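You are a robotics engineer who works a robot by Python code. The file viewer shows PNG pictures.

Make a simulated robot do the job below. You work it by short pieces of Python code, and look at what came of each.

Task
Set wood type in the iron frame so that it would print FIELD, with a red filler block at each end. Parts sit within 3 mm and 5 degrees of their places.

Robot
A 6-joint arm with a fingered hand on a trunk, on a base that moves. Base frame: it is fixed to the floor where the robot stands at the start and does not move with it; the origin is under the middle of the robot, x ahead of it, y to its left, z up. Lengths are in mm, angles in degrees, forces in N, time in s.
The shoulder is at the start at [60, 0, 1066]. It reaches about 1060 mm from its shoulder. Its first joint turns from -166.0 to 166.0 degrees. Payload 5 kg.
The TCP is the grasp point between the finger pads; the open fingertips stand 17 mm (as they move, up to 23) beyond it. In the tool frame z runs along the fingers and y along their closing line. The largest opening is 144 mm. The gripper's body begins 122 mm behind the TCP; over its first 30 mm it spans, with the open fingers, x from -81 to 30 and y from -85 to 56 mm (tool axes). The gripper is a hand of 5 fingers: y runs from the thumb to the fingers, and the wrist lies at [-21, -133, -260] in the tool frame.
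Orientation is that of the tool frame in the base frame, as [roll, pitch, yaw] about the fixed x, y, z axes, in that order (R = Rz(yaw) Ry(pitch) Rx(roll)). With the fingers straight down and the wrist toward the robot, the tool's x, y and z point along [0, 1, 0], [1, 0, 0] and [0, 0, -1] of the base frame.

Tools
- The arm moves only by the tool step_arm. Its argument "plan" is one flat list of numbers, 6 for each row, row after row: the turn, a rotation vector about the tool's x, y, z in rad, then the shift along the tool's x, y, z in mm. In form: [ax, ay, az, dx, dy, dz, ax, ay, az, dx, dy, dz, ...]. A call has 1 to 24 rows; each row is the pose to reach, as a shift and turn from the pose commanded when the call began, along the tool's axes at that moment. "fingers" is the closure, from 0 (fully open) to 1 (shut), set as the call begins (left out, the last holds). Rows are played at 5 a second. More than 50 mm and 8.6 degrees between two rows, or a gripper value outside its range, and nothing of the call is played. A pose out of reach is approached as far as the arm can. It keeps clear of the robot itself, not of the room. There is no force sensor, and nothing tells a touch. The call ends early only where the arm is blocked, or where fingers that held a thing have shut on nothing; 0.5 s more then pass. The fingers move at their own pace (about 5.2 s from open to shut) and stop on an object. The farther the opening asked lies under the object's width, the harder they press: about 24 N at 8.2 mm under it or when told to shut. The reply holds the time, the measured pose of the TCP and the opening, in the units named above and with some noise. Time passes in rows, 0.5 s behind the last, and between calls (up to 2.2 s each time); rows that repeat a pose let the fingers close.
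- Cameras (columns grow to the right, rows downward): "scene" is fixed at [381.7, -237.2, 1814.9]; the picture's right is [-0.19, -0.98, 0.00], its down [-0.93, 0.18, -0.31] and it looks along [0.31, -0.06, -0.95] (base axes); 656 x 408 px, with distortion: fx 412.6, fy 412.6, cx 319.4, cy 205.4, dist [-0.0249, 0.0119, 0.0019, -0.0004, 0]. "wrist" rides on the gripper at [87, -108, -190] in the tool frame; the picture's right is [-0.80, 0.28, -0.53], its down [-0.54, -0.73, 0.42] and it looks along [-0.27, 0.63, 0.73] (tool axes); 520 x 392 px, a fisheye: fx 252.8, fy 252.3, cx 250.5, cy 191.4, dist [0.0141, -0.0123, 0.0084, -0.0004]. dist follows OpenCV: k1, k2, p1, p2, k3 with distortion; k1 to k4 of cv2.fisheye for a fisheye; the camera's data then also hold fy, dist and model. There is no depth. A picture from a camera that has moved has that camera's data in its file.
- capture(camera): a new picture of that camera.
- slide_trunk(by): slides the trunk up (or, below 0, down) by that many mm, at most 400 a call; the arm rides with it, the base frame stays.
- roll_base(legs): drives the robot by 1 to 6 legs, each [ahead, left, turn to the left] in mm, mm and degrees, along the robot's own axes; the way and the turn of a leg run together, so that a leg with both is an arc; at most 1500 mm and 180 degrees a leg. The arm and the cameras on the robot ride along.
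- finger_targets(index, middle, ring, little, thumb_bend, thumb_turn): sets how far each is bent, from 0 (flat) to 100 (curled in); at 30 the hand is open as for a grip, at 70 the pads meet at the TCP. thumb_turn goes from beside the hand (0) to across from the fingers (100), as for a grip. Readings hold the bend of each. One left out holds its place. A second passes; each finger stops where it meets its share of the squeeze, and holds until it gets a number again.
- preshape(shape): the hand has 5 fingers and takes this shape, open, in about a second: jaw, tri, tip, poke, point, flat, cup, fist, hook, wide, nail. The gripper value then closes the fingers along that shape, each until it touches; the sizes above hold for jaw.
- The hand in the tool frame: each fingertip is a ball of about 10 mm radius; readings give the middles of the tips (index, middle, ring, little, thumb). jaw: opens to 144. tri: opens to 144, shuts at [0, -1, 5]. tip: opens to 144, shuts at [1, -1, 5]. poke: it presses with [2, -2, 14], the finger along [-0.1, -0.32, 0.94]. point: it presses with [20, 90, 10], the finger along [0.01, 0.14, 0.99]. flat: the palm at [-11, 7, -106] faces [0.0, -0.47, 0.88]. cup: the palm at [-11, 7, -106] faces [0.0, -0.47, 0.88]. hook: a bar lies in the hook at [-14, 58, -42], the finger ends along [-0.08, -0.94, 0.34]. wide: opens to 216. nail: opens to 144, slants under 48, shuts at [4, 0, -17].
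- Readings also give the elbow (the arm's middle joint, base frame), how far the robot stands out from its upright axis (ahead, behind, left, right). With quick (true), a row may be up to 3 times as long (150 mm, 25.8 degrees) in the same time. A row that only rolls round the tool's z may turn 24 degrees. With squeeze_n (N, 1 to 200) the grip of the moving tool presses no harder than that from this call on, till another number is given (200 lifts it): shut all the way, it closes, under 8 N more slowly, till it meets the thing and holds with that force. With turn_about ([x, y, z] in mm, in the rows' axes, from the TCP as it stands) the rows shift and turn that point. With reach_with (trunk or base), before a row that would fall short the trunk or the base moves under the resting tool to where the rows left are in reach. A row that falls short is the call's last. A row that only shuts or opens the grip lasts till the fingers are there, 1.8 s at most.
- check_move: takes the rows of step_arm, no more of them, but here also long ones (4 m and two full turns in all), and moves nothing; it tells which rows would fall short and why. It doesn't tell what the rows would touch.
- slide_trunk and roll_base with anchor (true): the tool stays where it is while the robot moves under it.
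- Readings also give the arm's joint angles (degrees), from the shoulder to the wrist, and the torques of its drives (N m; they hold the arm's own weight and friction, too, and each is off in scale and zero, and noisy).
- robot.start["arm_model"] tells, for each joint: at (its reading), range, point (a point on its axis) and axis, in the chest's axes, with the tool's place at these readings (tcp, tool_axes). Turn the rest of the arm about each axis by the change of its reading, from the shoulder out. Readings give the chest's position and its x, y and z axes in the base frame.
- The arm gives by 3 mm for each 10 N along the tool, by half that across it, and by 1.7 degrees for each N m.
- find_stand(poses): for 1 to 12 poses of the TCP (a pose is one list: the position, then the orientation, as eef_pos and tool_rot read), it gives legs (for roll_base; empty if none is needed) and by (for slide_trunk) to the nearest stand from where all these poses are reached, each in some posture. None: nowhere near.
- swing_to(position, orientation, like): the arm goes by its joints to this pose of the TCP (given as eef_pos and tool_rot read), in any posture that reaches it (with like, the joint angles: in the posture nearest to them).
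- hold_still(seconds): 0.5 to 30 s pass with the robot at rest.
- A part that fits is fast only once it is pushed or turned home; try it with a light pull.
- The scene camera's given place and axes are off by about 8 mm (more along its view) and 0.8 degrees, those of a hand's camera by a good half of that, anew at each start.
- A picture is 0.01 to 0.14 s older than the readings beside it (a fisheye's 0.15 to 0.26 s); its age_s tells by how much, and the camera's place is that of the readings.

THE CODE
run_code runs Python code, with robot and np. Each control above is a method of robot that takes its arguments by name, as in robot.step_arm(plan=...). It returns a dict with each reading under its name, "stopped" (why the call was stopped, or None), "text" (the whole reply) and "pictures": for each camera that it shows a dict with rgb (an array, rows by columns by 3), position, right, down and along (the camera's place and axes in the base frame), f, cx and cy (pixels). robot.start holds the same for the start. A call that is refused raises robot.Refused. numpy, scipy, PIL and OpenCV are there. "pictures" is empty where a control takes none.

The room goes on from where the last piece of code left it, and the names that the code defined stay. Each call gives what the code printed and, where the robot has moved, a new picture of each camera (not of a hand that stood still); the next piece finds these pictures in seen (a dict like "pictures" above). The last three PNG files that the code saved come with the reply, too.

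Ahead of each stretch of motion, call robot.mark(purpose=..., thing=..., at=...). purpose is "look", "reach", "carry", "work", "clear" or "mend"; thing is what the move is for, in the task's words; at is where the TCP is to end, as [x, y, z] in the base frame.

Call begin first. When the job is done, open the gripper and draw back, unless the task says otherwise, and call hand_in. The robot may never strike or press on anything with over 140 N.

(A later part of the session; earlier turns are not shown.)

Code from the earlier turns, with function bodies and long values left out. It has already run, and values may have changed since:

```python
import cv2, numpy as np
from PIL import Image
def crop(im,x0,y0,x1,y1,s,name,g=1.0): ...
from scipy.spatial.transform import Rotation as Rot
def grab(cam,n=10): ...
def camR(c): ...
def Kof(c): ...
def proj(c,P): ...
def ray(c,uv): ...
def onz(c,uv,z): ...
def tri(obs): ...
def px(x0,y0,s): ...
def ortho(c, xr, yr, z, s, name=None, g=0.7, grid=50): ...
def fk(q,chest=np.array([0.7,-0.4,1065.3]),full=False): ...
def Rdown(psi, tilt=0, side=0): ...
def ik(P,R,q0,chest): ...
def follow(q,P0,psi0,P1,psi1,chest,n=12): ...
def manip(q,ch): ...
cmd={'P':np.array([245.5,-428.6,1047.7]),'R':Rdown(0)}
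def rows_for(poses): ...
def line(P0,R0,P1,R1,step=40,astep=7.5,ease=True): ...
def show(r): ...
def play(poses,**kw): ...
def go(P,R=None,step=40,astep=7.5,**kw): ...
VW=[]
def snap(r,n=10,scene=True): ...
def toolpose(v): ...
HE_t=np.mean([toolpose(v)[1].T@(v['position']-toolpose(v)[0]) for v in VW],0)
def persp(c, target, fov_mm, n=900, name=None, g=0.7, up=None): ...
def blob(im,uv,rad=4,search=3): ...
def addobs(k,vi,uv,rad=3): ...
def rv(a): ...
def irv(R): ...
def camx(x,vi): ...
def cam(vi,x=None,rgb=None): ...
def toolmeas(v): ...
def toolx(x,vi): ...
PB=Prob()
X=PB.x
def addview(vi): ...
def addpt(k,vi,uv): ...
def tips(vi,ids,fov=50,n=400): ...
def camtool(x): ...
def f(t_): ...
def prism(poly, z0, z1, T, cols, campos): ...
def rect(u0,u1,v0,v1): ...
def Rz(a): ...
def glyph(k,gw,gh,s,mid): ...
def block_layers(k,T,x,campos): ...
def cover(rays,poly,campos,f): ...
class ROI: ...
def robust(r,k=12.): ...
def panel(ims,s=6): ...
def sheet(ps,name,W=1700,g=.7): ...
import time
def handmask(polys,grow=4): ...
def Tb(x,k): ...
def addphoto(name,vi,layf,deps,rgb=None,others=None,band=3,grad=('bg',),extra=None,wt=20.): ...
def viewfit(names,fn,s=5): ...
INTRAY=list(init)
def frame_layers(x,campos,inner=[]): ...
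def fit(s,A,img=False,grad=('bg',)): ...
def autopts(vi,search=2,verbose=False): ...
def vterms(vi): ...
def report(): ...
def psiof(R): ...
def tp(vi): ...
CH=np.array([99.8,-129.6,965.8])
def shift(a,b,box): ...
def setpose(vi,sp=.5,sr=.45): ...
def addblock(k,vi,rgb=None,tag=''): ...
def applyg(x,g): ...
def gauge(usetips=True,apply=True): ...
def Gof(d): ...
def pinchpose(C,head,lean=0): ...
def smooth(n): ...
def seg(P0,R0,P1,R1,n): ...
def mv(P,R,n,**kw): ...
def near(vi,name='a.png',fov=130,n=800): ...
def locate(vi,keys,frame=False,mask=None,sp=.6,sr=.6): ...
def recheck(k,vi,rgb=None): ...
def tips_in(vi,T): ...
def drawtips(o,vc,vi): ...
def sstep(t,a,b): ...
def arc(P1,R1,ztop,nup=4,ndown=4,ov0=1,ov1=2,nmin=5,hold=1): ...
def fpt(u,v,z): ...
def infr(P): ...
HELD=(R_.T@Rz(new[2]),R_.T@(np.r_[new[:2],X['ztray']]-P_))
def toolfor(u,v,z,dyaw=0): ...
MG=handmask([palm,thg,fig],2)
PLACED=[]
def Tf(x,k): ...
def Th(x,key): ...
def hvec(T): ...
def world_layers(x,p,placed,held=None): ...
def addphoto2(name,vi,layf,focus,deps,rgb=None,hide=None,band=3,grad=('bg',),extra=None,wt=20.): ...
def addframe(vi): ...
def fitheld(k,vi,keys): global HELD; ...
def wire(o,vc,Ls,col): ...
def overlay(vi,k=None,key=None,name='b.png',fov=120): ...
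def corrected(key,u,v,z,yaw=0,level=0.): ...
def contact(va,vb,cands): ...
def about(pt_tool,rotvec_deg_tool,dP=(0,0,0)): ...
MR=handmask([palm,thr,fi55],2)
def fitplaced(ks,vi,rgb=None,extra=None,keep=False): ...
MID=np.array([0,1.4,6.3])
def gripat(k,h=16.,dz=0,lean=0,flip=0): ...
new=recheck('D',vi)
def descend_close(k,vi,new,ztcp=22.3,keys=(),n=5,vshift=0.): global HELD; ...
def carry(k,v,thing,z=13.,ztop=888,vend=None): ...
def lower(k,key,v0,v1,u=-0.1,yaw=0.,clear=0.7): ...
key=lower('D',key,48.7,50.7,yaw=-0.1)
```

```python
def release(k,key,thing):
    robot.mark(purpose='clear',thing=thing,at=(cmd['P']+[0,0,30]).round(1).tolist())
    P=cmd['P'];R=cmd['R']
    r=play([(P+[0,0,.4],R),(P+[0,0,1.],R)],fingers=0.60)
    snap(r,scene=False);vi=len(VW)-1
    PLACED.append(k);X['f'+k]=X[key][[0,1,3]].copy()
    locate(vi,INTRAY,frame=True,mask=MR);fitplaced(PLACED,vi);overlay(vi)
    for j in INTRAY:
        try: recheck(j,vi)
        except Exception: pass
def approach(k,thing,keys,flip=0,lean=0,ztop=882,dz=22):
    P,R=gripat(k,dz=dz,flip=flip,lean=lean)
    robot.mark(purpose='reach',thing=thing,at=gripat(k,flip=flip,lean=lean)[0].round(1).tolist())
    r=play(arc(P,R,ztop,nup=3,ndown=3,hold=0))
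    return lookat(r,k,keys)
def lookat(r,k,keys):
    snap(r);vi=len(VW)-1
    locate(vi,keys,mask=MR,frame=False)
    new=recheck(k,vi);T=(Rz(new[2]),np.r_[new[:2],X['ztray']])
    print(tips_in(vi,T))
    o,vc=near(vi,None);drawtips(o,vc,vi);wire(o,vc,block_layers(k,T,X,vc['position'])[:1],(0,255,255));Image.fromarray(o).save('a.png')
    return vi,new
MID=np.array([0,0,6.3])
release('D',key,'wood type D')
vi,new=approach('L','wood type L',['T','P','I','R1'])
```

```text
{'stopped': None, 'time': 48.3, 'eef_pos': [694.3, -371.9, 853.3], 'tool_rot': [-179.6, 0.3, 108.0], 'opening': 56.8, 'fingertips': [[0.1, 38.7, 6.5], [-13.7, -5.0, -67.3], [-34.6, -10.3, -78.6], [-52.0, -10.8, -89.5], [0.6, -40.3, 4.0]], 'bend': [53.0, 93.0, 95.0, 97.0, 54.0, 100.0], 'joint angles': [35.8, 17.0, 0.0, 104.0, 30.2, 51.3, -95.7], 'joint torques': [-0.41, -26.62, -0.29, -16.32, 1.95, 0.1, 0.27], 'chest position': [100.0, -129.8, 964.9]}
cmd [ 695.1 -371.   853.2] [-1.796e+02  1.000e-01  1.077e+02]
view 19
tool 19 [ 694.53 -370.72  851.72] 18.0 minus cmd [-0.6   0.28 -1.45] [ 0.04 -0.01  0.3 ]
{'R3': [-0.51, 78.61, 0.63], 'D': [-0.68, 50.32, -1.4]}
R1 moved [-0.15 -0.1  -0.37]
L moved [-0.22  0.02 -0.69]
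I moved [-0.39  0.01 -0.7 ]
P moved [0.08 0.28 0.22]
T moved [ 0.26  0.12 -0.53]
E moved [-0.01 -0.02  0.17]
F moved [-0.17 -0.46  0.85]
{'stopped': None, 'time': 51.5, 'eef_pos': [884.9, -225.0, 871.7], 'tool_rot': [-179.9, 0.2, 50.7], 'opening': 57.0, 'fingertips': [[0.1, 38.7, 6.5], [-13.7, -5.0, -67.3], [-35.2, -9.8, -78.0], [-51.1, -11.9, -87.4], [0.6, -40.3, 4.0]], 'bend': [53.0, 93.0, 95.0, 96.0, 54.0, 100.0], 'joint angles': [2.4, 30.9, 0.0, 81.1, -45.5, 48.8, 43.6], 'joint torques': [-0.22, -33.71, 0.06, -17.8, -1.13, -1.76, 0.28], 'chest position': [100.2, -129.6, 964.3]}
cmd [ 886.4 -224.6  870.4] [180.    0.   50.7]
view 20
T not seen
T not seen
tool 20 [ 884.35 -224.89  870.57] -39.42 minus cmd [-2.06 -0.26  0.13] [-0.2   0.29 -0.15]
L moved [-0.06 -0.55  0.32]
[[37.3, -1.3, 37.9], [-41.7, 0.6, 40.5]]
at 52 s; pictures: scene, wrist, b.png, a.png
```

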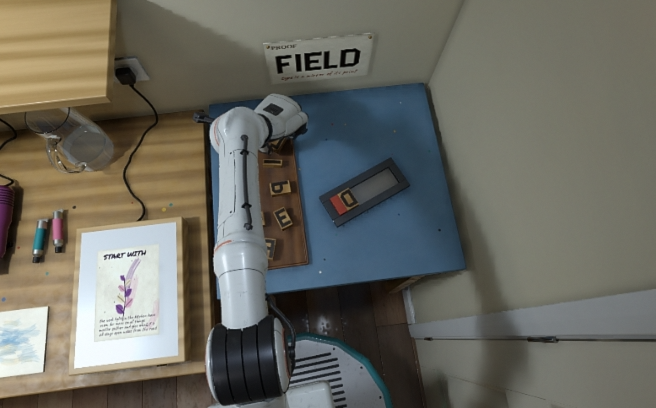

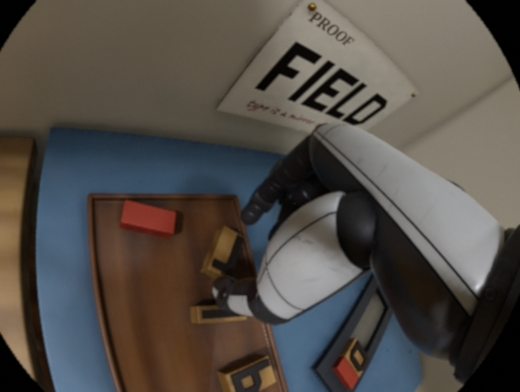

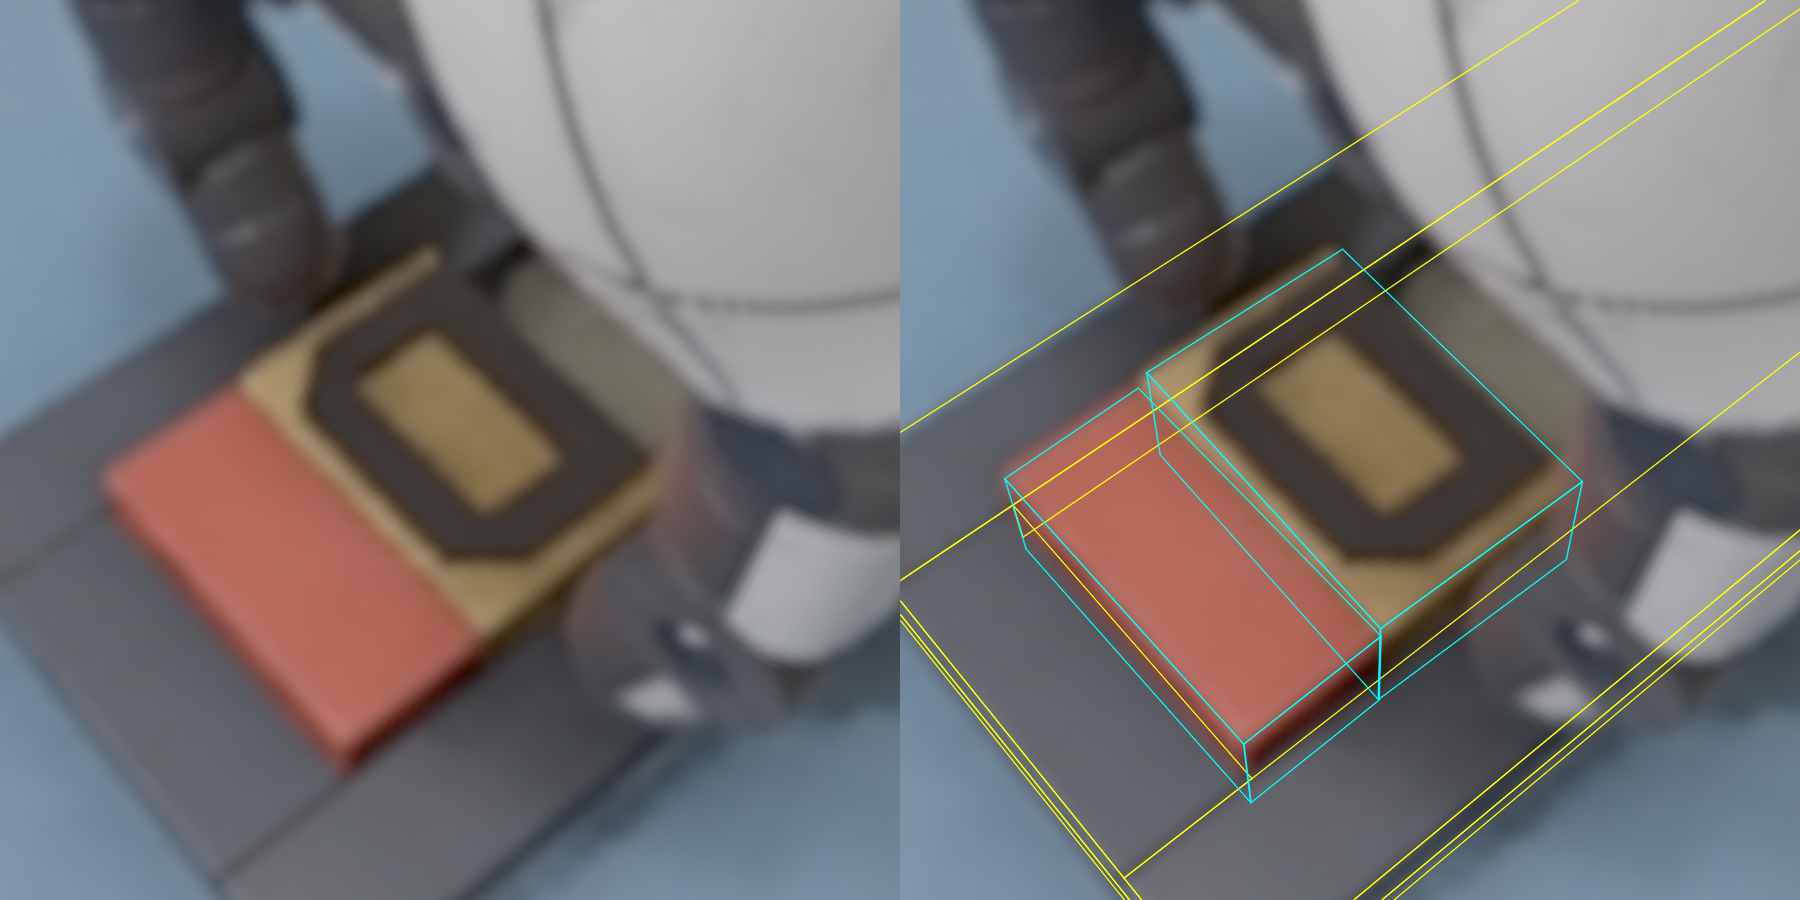

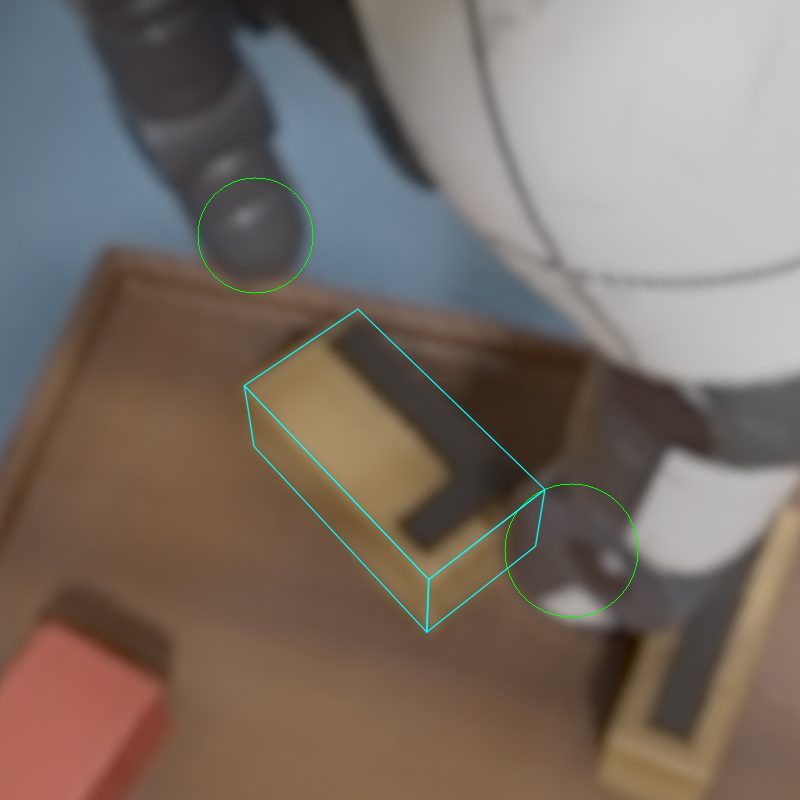

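```python
fitplaced(PLACED,'S',rgb=VW[20]['scene']['rgb'])
descend_close('L',vi,new,keys=['R1','P'])
recheck('I',len(VW)-1)
```

```text
{'R3': [-0.29, 78.35, 0.8], 'D': [-0.26, 50.47, 0.3]}
{'stopped': None, 'time': 53.0, 'eef_pos': [887.3, -225.1, 847.7], 'tool_rot': [-179.9, 0.2, 50.7], 'opening': 57.0, 'fingertips': [[0.1, 38.7, 6.5], [-13.7, -5.0, -67.3], [-35.2, -9.8, -78.0], [-51.1, -11.9, -87.4], [0.6, -40.3, 4.0]], 'bend': [53.0, 93.0, 95.0, 96.0, 54.0, 100.0], 'joint angles': [2.4, 32.2, 0.0, 82.3, -46.4, 46.2, 46.4], 'joint torques': [-0.46, -33.55, -0.16, -17.75, -1.13, -1.59, 0.28], 'chest position': [100.2, -129.6, 964.3]}
cmd [ 888.  -225.5  848.3] [180.    0.   50.7]
{'stopped': None, 'time': 54.3, 'eef_pos': [887.4, -225.0, 847.6], 'tool_rot': [-179.9, 0.2, 50.7], 'opening': 47.8, 'fingertips': [[0.6, 32.9, 4.7], [-11.4, -4.6, -74.8], [-34.8, -10.3, -84.8], [-51.2, -10.3, -95.3], [0.3, -34.3, 3.6]], 'bend': [57.0, 97.0, 98.0, 100.0, 57.0, 100.0], 'joint angles': [2.4, 32.2, 0.0, 82.3, -46.4, 46.2, 46.4], 'joint torques': [-0.23, -33.33, -0.19, -17.92, -1.08, -1.57, 0.3], 'chest position': [100.2, -129.6, 964.3]}
cmd [ 888.  -225.5  848.3] [180.    0.   50.7]
view 21
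tool 21 [ 886.05 -225.65  846.43] -39.29 minus cmd [-1.99 -0.17 -1.88] [-0.19  0.36 -0.03]
L moved [ 0.41 -0.7   0.88]
[[32.9, -0.7, 15.5], [-34.3, 0.7, 16.8]]
[ 0.54  0.06 20.29]
I moved [ 0.38 -0.08  0.4 ]
at 54 s; pictures: scene, wrist, a.png
```

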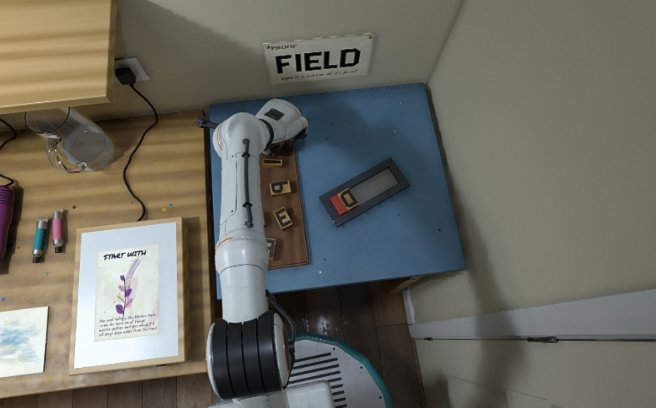

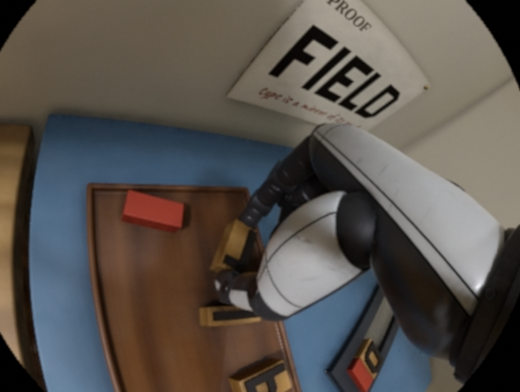

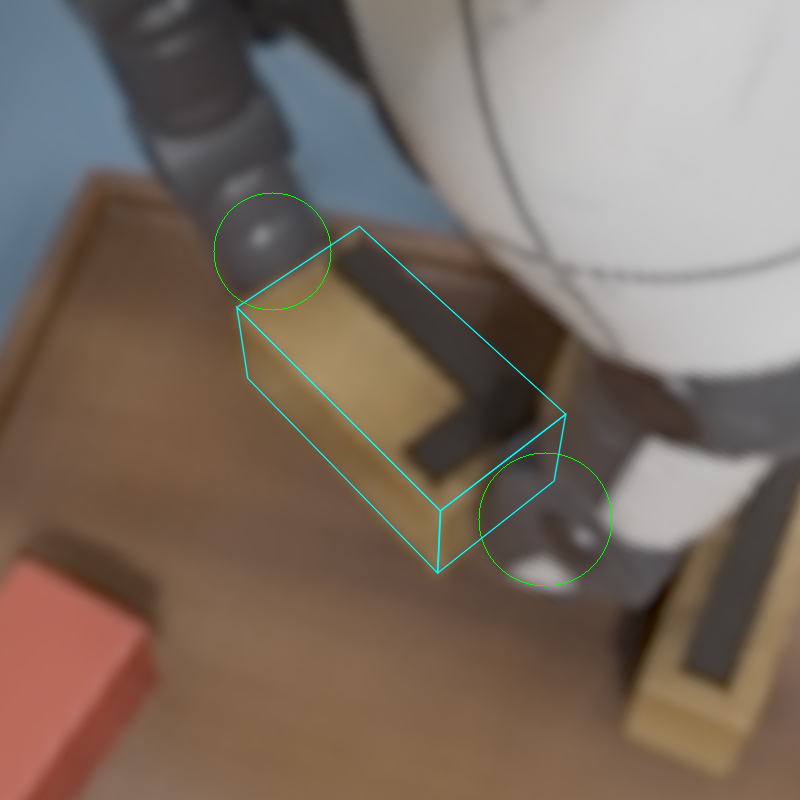

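```python
def setheldz(z):
    global HELD
    c=HE_t+X['he'][:3];top=HELD[1]-[0,0,20];d=top-c
    HELD=(HELD[0],HELD[1]+d*(z-HELD[1][2])/d[2])
setheldz(20.9)
key=carry('L',17.8,'wood type L')
```

```text
17
{'stopped': None, 'time': 57.9, 'eef_pos': [704.4, -402.9, 859.9], 'tool_rot': [-179.7, 0.2, 107.7], 'opening': 47.7, 'fingertips': [[0.6, 32.9, 4.7], [-12.3, -3.2, -83.1], [-36.8, -5.9, -93.0], [-52.6, -8.1, -99.9], [0.3, -34.3, 3.6]], 'bend': [57.0, 100.0, 100.0, 100.0, 57.0, 100.0], 'joint angles': [37.8, 20.5, 0.0, 98.1, 27.6, 54.8, -95.8], 'joint torques': [-0.24, -28.58, -0.28, -16.89, 2.06, 0.07, 0.31], 'chest position': [99.5, -130.0, 965.1]}
cmd [ 705.1 -402.3  860.1] [-179.8    0.4  107.6]
view 22
tool 22 [ 704.5  -402.93  861.38] 17.77 minus cmd [-0.63 -0.64  1.3 ] [0.29 0.21 0.16]
held u,v,z,yaw,roll,pitch: before [-0.05 17.52 14.3   0.16  0.34  0.1 ] fit [-0.05 17.35 14.38  0.32 -0.37 -0.34] in tool [ 0.1   0.39 20.82]
at 58 s; pictures: scene, wrist, b.png
```

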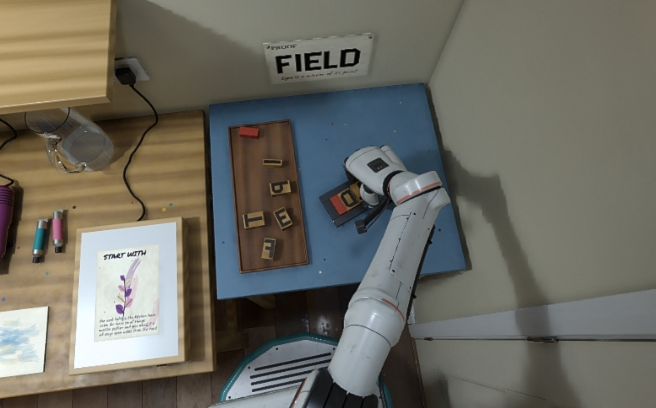

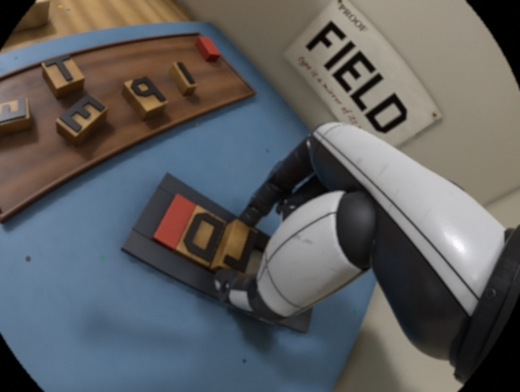

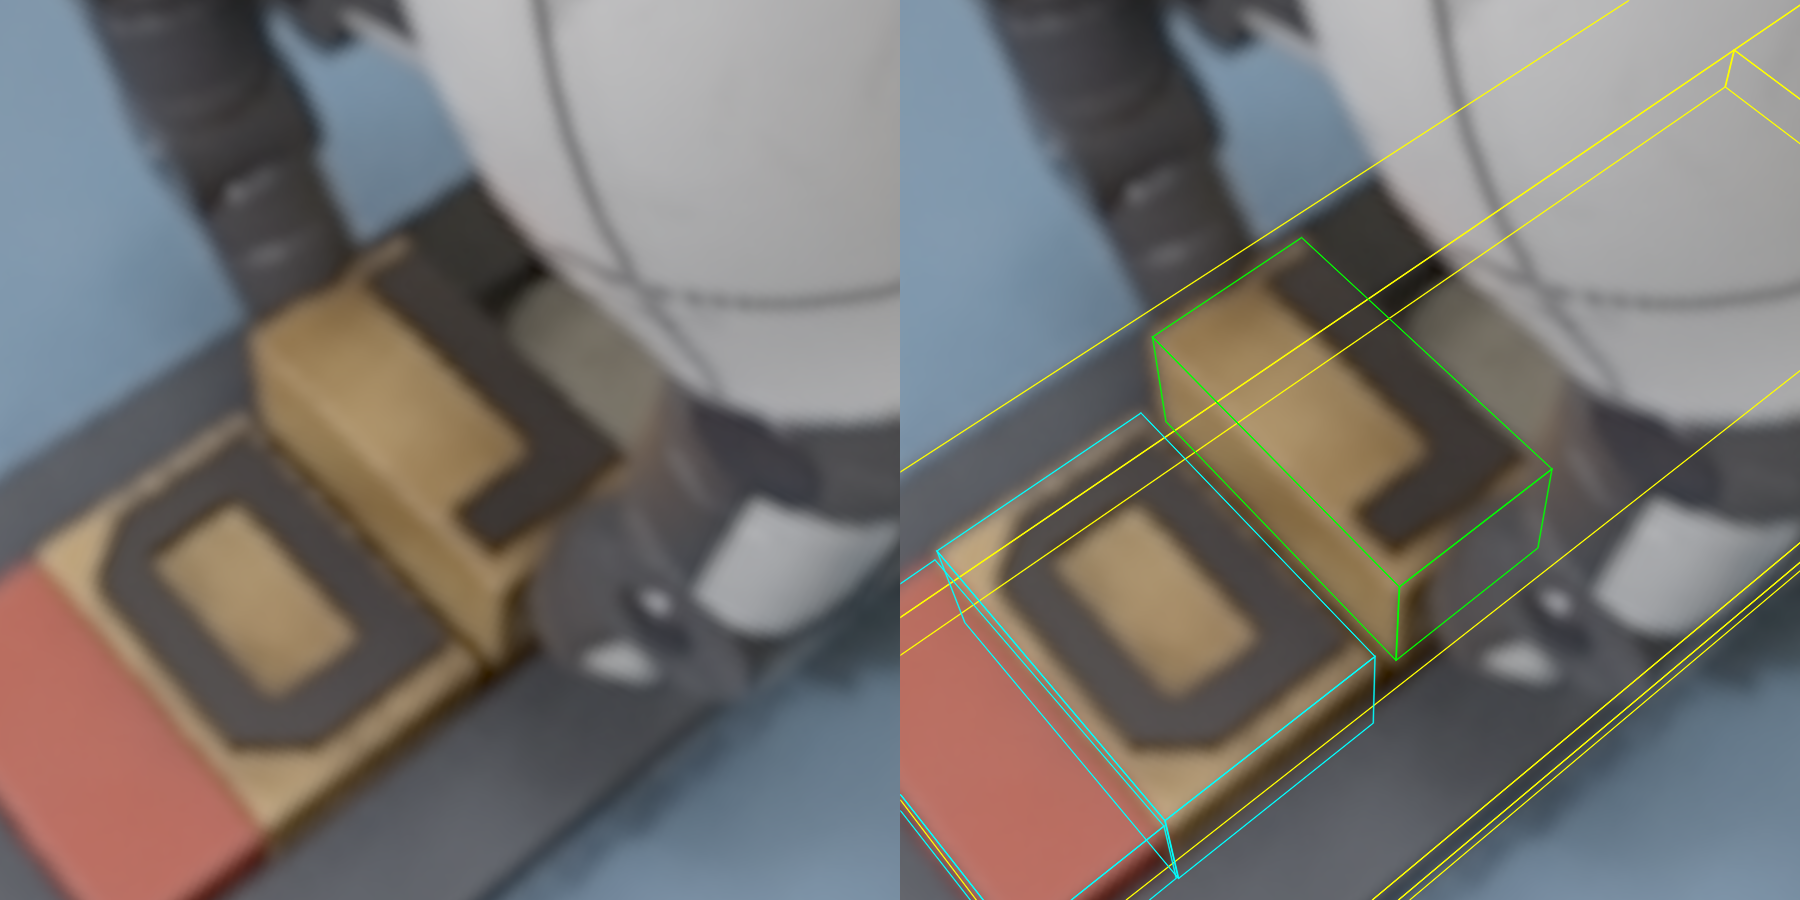

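```python
key=lower('L',key,18.2,20.8,u=-0.2,yaw=0.,clear=1.0)
```

```text
z 5.624200730610614
{'stopped': None, 'time': 59.5, 'eef_pos': [703.4, -399.5, 851.7], 'tool_rot': [-179.6, 0.3, 107.2], 'opening': 48.0, 'fingertips': [[-0.4, 32.7, 5.5], [-12.3, -3.2, -83.1], [-36.8, -5.9, -93.0], [-52.6, -8.1, -99.9], [-0.5, -32.8, 4.3]], 'bend': [57.0, 100.0, 100.0, 100.0, 57.0, 100.0], 'joint angles': [37.6, 20.3, 0.0, 99.5, 28.9, 53.1, -96.0], 'joint torques': [-1.23, -26.5, -0.14, -14.12, 1.76, 0.82, 0.4], 'chest position': [99.4, -130.1, 965.2]}
cmd [ 703.9 -399.1  851.3] [-179.8    0.4  107.3]
view 23
tool 23 [ 703.45 -400.45  851.24] 17.28 minus cmd [-0.42 -1.38 -0.08] [ 0.22  0.28 -0.01]
held u,v,z,yaw,roll,pitch: before [-0.27 20.01  4.24 -0.17 -0.41 -0.25] fit [-0.08 19.76  4.32 -0.11 -0.24 -0.03] in tool [-0.14  0.59 20.75]
[  0 -32  16] [ 1.8 -2.2  3.6] [ 1.2  0.7 -0.1  0.3 -1.6  2.4] 10.4
[ 0 25 20] [ 1.6 -2.6  3. ] [-0.3  0.2 -0.5 -0.3  0.2 -0.4] 0.7
at 60 s; pictures: scene, wrist, b.png
```

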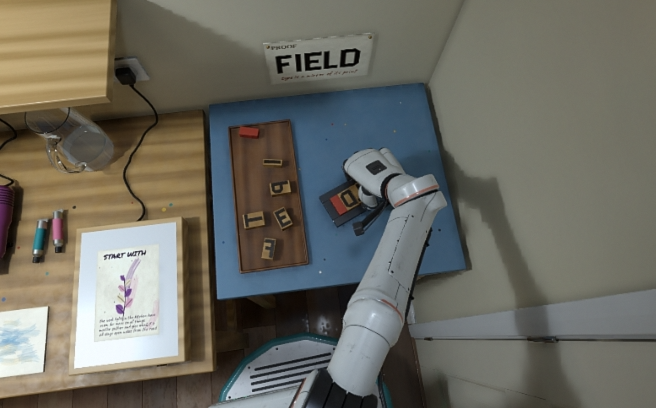

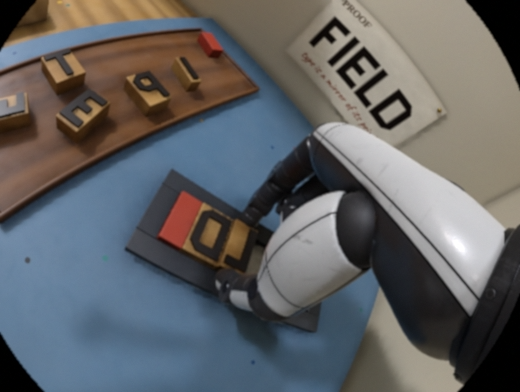

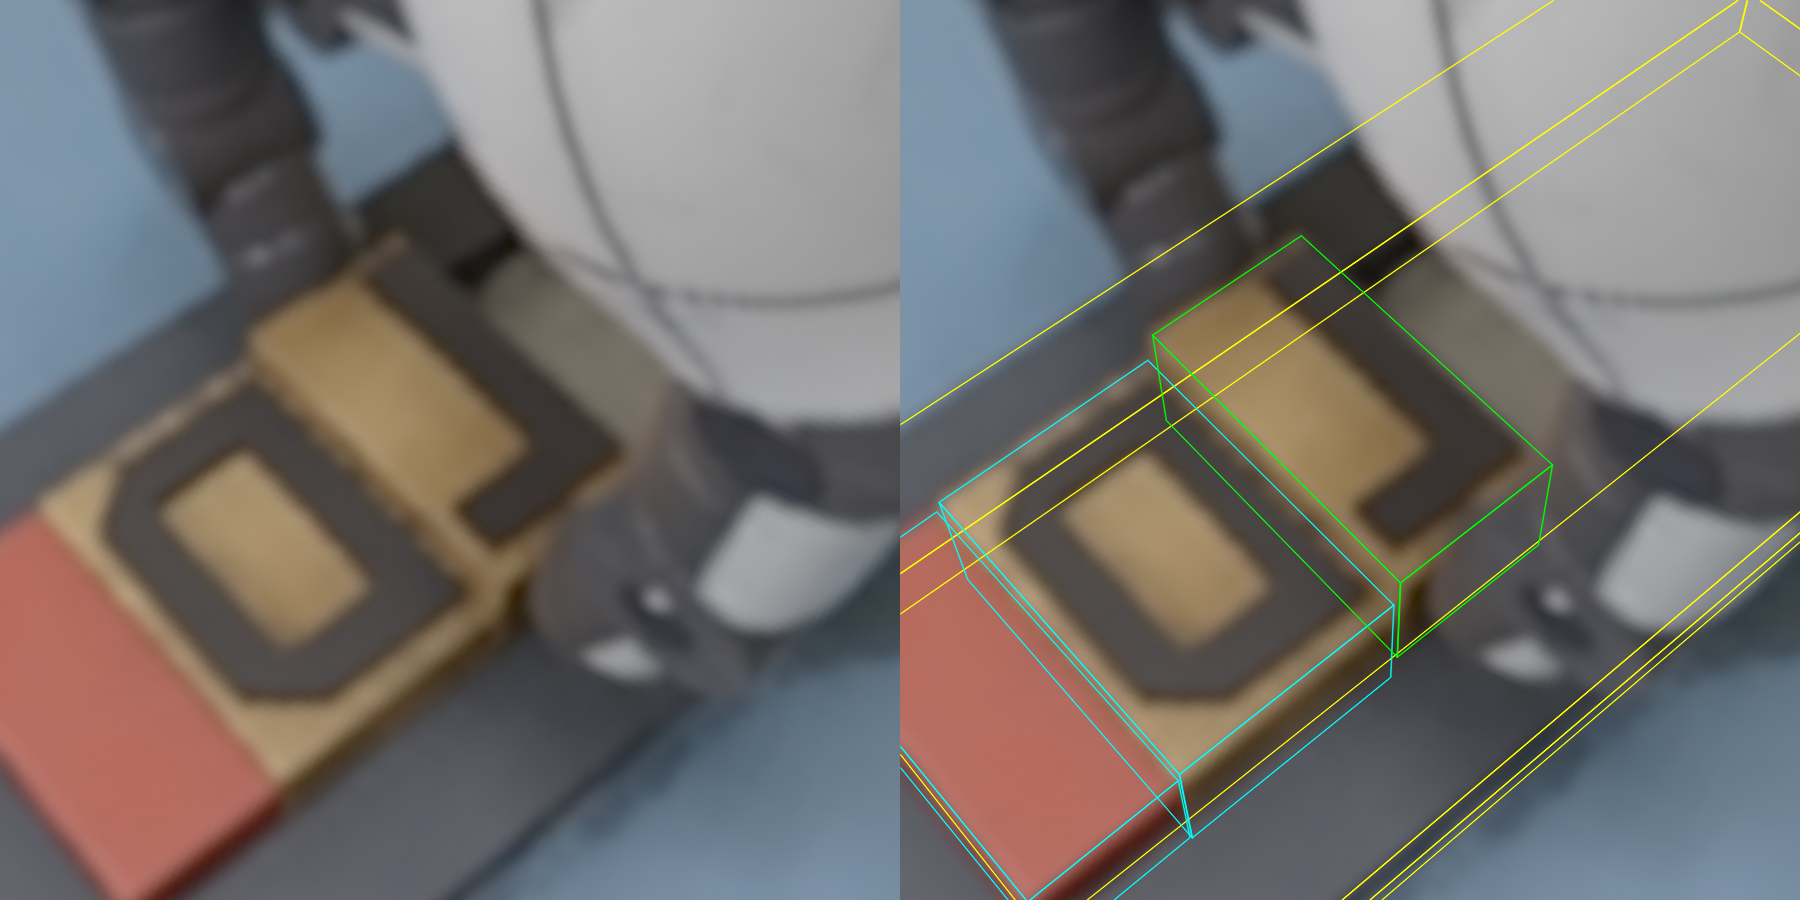

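```python
release('L',key,'wood type L')
def trap(t,a,b,ramp):
    ts=np.linspace(a,b,400);v=np.minimum(1,np.minimum(ts-a,b-ts)/ramp);c=np.cumsum(v);return np.interp(t,ts,c/c[-1],left=0,right=1)
def bigarc(P1,R1,ztop,dpsi,nup=3,ndown=3,a=2,b=23,n=24,ramp=4):
    P0,R0=cmd['P'],cmd['R'];rest=Rot.from_matrix((Rz(dpsi)@R0).T@R1).as_rotvec();out=[]
    for t in range(1,n+1):
        k=trap(t,a,b,ramp);P=P0+(P1-P0)*k;P[2]=P0[2]+(ztop-P0[2])*sstep(t,0,nup)+(P1[2]-ztop)*sstep(t,n-ndown,n)
        out.append((P,Rz(dpsi*k)@R0@Rot.from_rotvec(rest*k).as_matrix()))
    return out
P,R=gripat('E',dz=22)
ps=bigarc(P,R,880,-181)
print(robot.check_move(plan=rows_for(ps))['text'])
q=np.array(VW[-1]['read']['joint angles'])
for P_,R_ in ps[::2]+ps[-1:]:
    q,e=ik(P_,R_,q,CH);print(q.round(0),round(e,1),np.round(fk(q,CH,True)[2][5]),round(manip(q,CH),2))
```

```text
{'stopped': None, 'time': 61.2, 'eef_pos': [702.6, -399.9, 851.5], 'tool_rot': [-179.6, 0.2, 107.2], 'opening': 56.3, 'fingertips': [[-0.1, 39.5, 6.0], [-12.3, -3.2, -83.1], [-36.8, -5.9, -93.0], [-52.4, -8.8, -99.6], [-0.4, -38.2, 3.5]], 'bend': [53.0, 100.0, 100.0, 100.0, 54.0, 100.0], 'joint angles': [37.6, 20.2, 0.0, 99.6, 28.8, 53.3, -96.0], 'joint torques': [0.19, -26.33, -0.14, -16.07, 1.85, 0.02, 0.15], 'chest position': [99.3, -129.9, 965.2]}
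cmd [ 703.9 -399.1  852.3] [-179.8    0.4  107.3]
view 24
tool 24 [ 702.22 -398.73  851.59] 17.28 minus cmd [-1.65  0.34 -0.73] [ 0.31  0.31 -0.02]
{'R3': [-0.73, 78.37, 0.41], 'D': [-0.71, 50.21, -0.67], 'L': [-1.25, 20.42, -0.35]}
R1 moved [ 0.27  0.31 -0.18]
I moved [-0.19 -0.12 -0.32]
P moved [0.1  0.09 0.01]
T moved [ 0.13  0.12 -0.28]
E moved [-0.05 -0.16 -0.02]
F moved [ 0.09 -0.07 -0.56]
would fall short: row 22, 23, 24 (row 22: joint 6 at its end (1 is at the shoulder); short by 0.0 mm and 85.0 degrees; another posture of the arm reaches the last pose; with reach_with the robot looks for a place from which the rows are in reach)
fingertips at the last pose, as now bent (base frame): [[639.0, -214.0, 864.0], [676.0, -191.0, 953.0], [672.0, -167.0, 963.0], [670.0, -150.0, 970.0], [713.0, -193.0, 866.0]]
[ 38.  20.   0.  99.  28.  54. -96.] 0.0 [ 583. -457. 1120.] 1.75
[ 38.  18.   0.  99.  26.  55. -92.] 0.0 [ 582. -453. 1141.] 1.78
[ 35.  14.   0. 104.  27.  44. -77.] 0.0 [ 572. -417. 1141.] 1.52
[ 28.   8.   0. 112.  11.  29. -35.] 0.0 [ 566. -349. 1141.] 1.03
[ 20.   5.   0. 115. -31.  30.  27.] 0.0 [ 577. -279. 1141.] 1.04
[ 11.   7.   0. 114. -54.  47.  62.] 0.0 [ 605. -217. 1140.] 1.58
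[  5.  11.   0. 108. -62.  68.  78.] 0.0 [ 645. -168. 1140.] 1.99
[  1.  18.   0.  99. -64.  88.  88.] 0.0 [ 691. -137. 1140.] 1.94
[ -0.  25.   0.  89. -65. 107.  95.] 0.0 [ 736. -124. 1140.] 1.71
[ -0.  31.   0.  79. -65. 124. 102.] 0.0 [ 775. -129. 1140.] 1.42
[  1.  35.   0.  74. -63. 134. 108.] 0.0 [ 795. -141. 1140.] 1.2
[  2.  36.   0.  73. -62. 136. 112.] 0.0 [ 800. -146. 1133.] 1.18
[  2.  36.   0.  73. -61. 135. 113.] 0.0 [ 800. -146. 1131.] 1.19
at 61 s; pictures: scene, wrist, b.png
```

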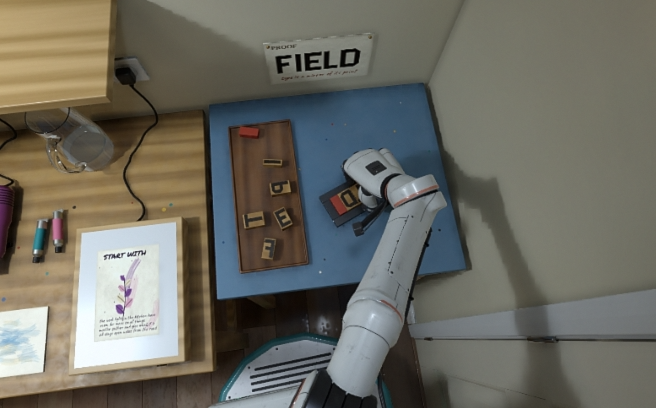

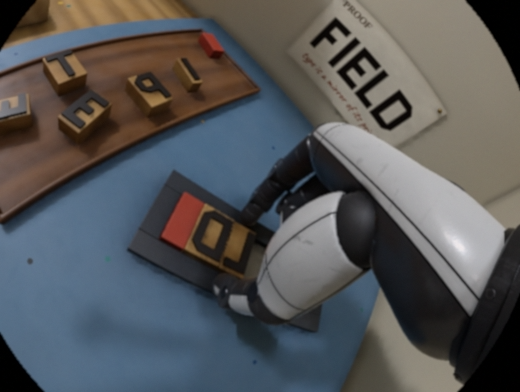

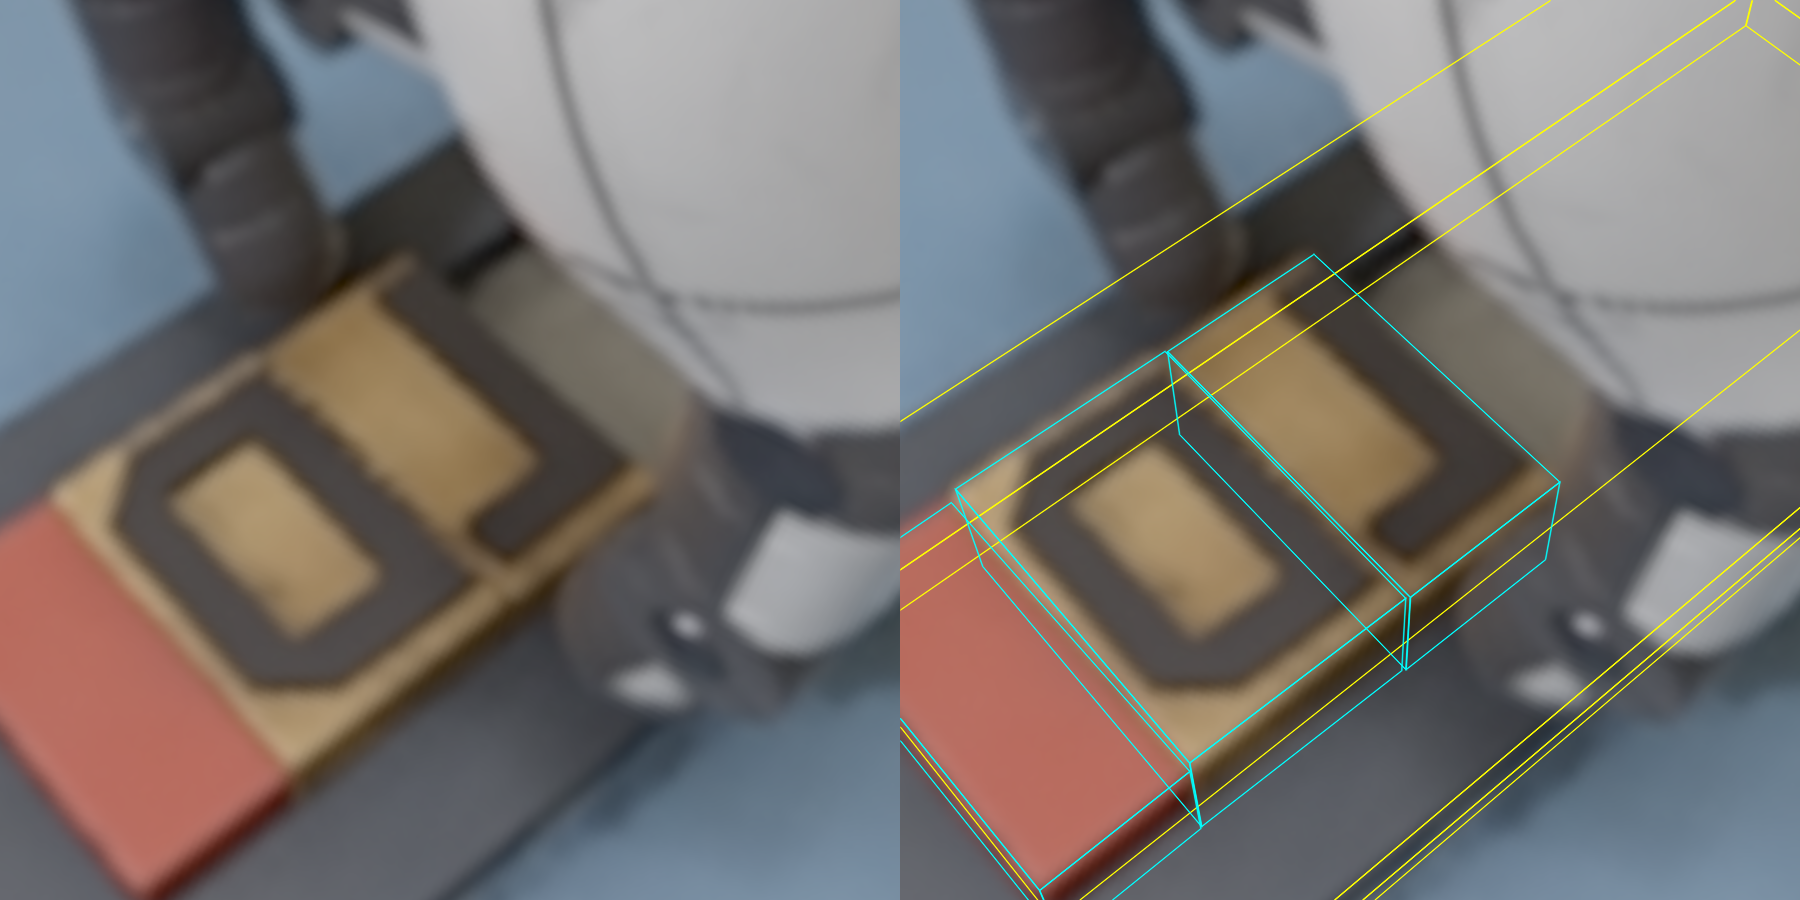

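```python
P,R=gripat('E',dz=22,flip=2.5)
ps=bigarc(P,R,880,-178.5)
ck=robot.check_move(plan=rows_for(ps))['text'];print(ck)
if ck.startswith('every row'):
    robot.mark(purpose='reach',thing='wood type E',at=gripat('E')[0].round(1).tolist())
    r=play(ps,quick=True)
    vi,new=lookat(r,'E',['T','P','F','I'])
```

```text
every row is in reach
fingertips at the last pose, as now bent (base frame): [[640.0, -215.0, 864.0], [676.0, -191.0, 953.0], [671.0, -167.0, 963.0], [667.0, -150.0, 970.0], [713.0, -191.0, 866.0]]
{'stopped': None, 'time': 66.8, 'eef_pos': [676.9, -202.7, 871.8], 'tool_rot': [179.7, 0.3, -71.6], 'opening': 56.8, 'fingertips': [[-0.1, 39.5, 6.0], [-12.7, -4.9, -66.7], [-34.8, -10.0, -79.7], [-51.3, -11.8, -88.2], [0.3, -39.9, 6.3]], 'bend': [53.0, 93.0, 95.0, 96.0, 55.0, 100.0], 'joint angles': [0.9, 35.7, 0.0, 73.6, -61.9, 134.5, 110.9], 'joint torques': [-0.08, -31.2, 0.02, -13.58, -0.51, 0.56, 0.31], 'chest position': [99.4, -129.3, 965.0]}
cmd [ 678.  -202.8  870.4] [180.    0.  -71.6]
view 25
tool 25 [ 676.02 -201.6   870.34] -161.64 minus cmd [-1.99  1.15 -0.1 ] [ 0.1   0.59 -0.03]
E moved [-0.35 -0.26  0.39]
[[40.2, -0.7, 38.6], [-39.2, -2.5, 37.5]]
at 67 s; pictures: scene, wrist, a.png
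```

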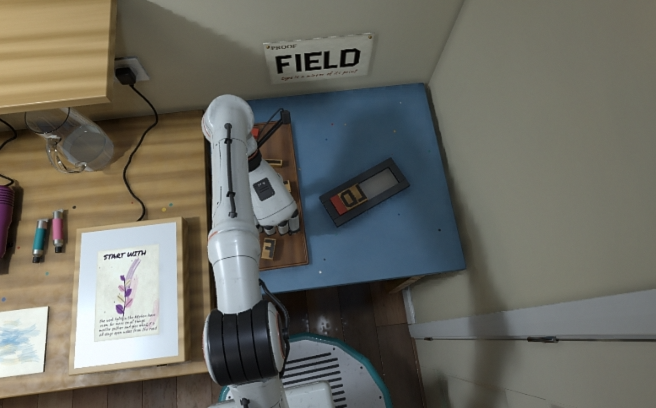

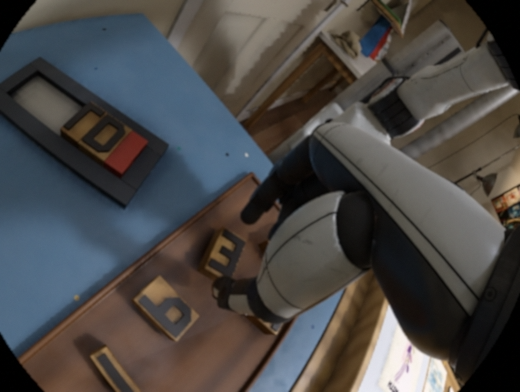

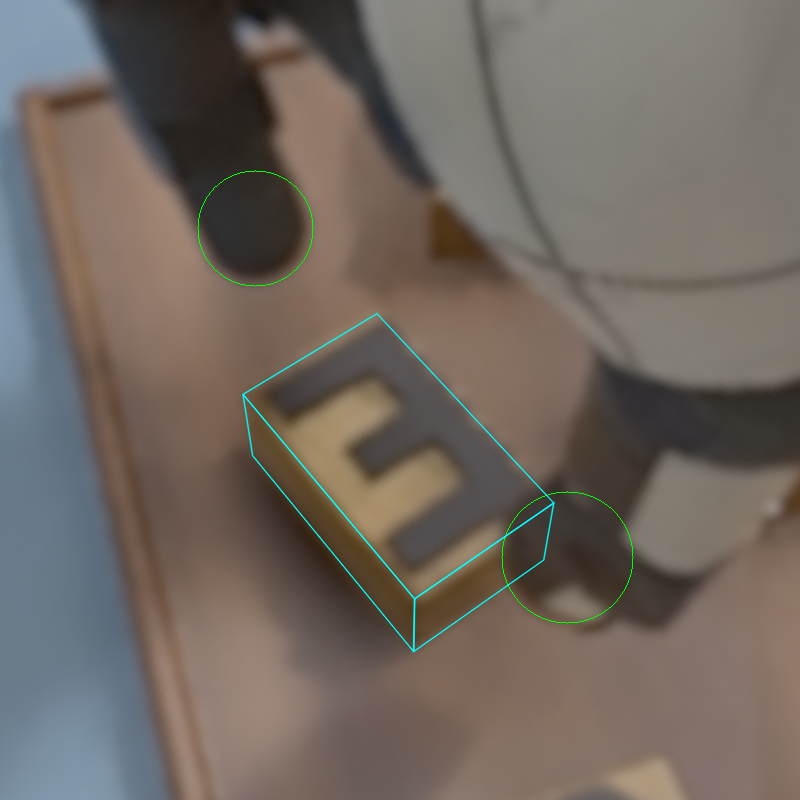

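```python
addframe(25);fitplaced(PLACED,25,keep=True);fitplaced(PLACED,24,keep=True);fitplaced(PLACED,'S',rgb=VW[25]['scene']['rgb'],keep=True)
for n in list(PB.terms):
    if n[:2]=='hd' or n[:3]=='pri': PB.terms.pop(n)
for v_ in(9,10,12,13,16,18,19,21,23):
    for n in vterms(v_): PB.terms.pop(n)
addblock('E',25)
t0=time.time();PB.solve(it=2);gauge();report();print(time.time()-t0)
for n in('pl_25','pl_24','pl_S'): PB.terms.pop(n)
viewfit(['fr_25','pl_25','pl_24'],'b.png',4)
new=recheck('E',25);tp(25)
```

```text
{'R3': [-0.18, 79.13, 0.08], 'D': [0.41, 51.27, -0.27], 'L': [-0.01, 21.43, 0.0]}
{'R3': [-0.73, 78.47, 0.43], 'D': [-0.71, 50.22, -0.67], 'L': [-1.25, 20.43, -0.3]}
{'R3': [-0.26, 78.78, -0.05], 'D': [-0.4, 50.69, 0.05], 'L': [-0.97, 20.69, 0.48]}
cost 59120.0 step 0.97
cost 57531.6 step 0.58
gauge [-0.02 -0.46 -0.84 -0.21  0.26 -5.62  6.72 -0.69 -1.29 -2.22  1.06] [0.23 0.22 0.78 0.23 0.22 0.26 0.26 0.78 0.14 0.14 0.27] 106.2
he [-5.62  6.72 -0.69 -1.29 -2.22  1.06]; ztab [821.63]; bR1 [ 930.52 -154.47   72.07]; bR2 [ 771.03 -141.6    83.29]; bL [ 886.55 -224.57  -38.94]; bD [ 836.25 -136.49   23.3 ]; bI [ 830.46 -201.61   76.42]; bP [ 757.59 -209.74   88.37]; bT [ 687.28 -131.6    89.67]; bE [ 677.72 -202.83  196.28]; bF [ 609.1  -156.28  -18.03]; wR [21.65]; wL [25.58]; wD [33.2]; wI [15.38]; wP [31.25]; wT [35.35]; wE [28.63]; wF [27.34]; dims [48.79 20.08 18.66  2.82 43.53  8.85  1.21  4.71]; ztray [825.8]; sig [0.35 0.93]; fr [ 710.56 -419.27   19.03]; frd [ 51.72 178.9   19.17 835.24 825.08  19.07]; bR3 [ 730.8  -140.28   86.78]; hR3_11 [-1.79 73.99 13.35  1.57 -2.16 -0.3 ]; hR3_12 [-0.24 77.24  8.11 -0.47 -1.81  0.08]; hR3_13 [-0.17 77.08  7.61 -0.56 -2.13  0.97]; fR3 [-0.19 78.61  0.14]; hD_17 [ 0.05 48.47 13.29  0.46  0.62 -0.73]; hD_18 [ 0.36 50.31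  3.63 -0.33  0.73 -1.21]; fD [ 1.000e-02  5.028e+01 -3.500e-01]; hL_22 [-0.05 17.35 14.38  0.32 -0.37 -0.34]; hL_23 [-0.08 19.76  4.32 -0.11 -0.24 -0.03]; fL [-0.41 20.37 -0.04]; 
10.207674026489258
E moved [-0.19 -0.24  0.38]
tool 25 [ 676.49 -201.67  870.31] -161.61 minus cmd [-1.52  1.09 -0.12] [0.14 0.47 0.  ]
at 67 s; pictures: b.png
```

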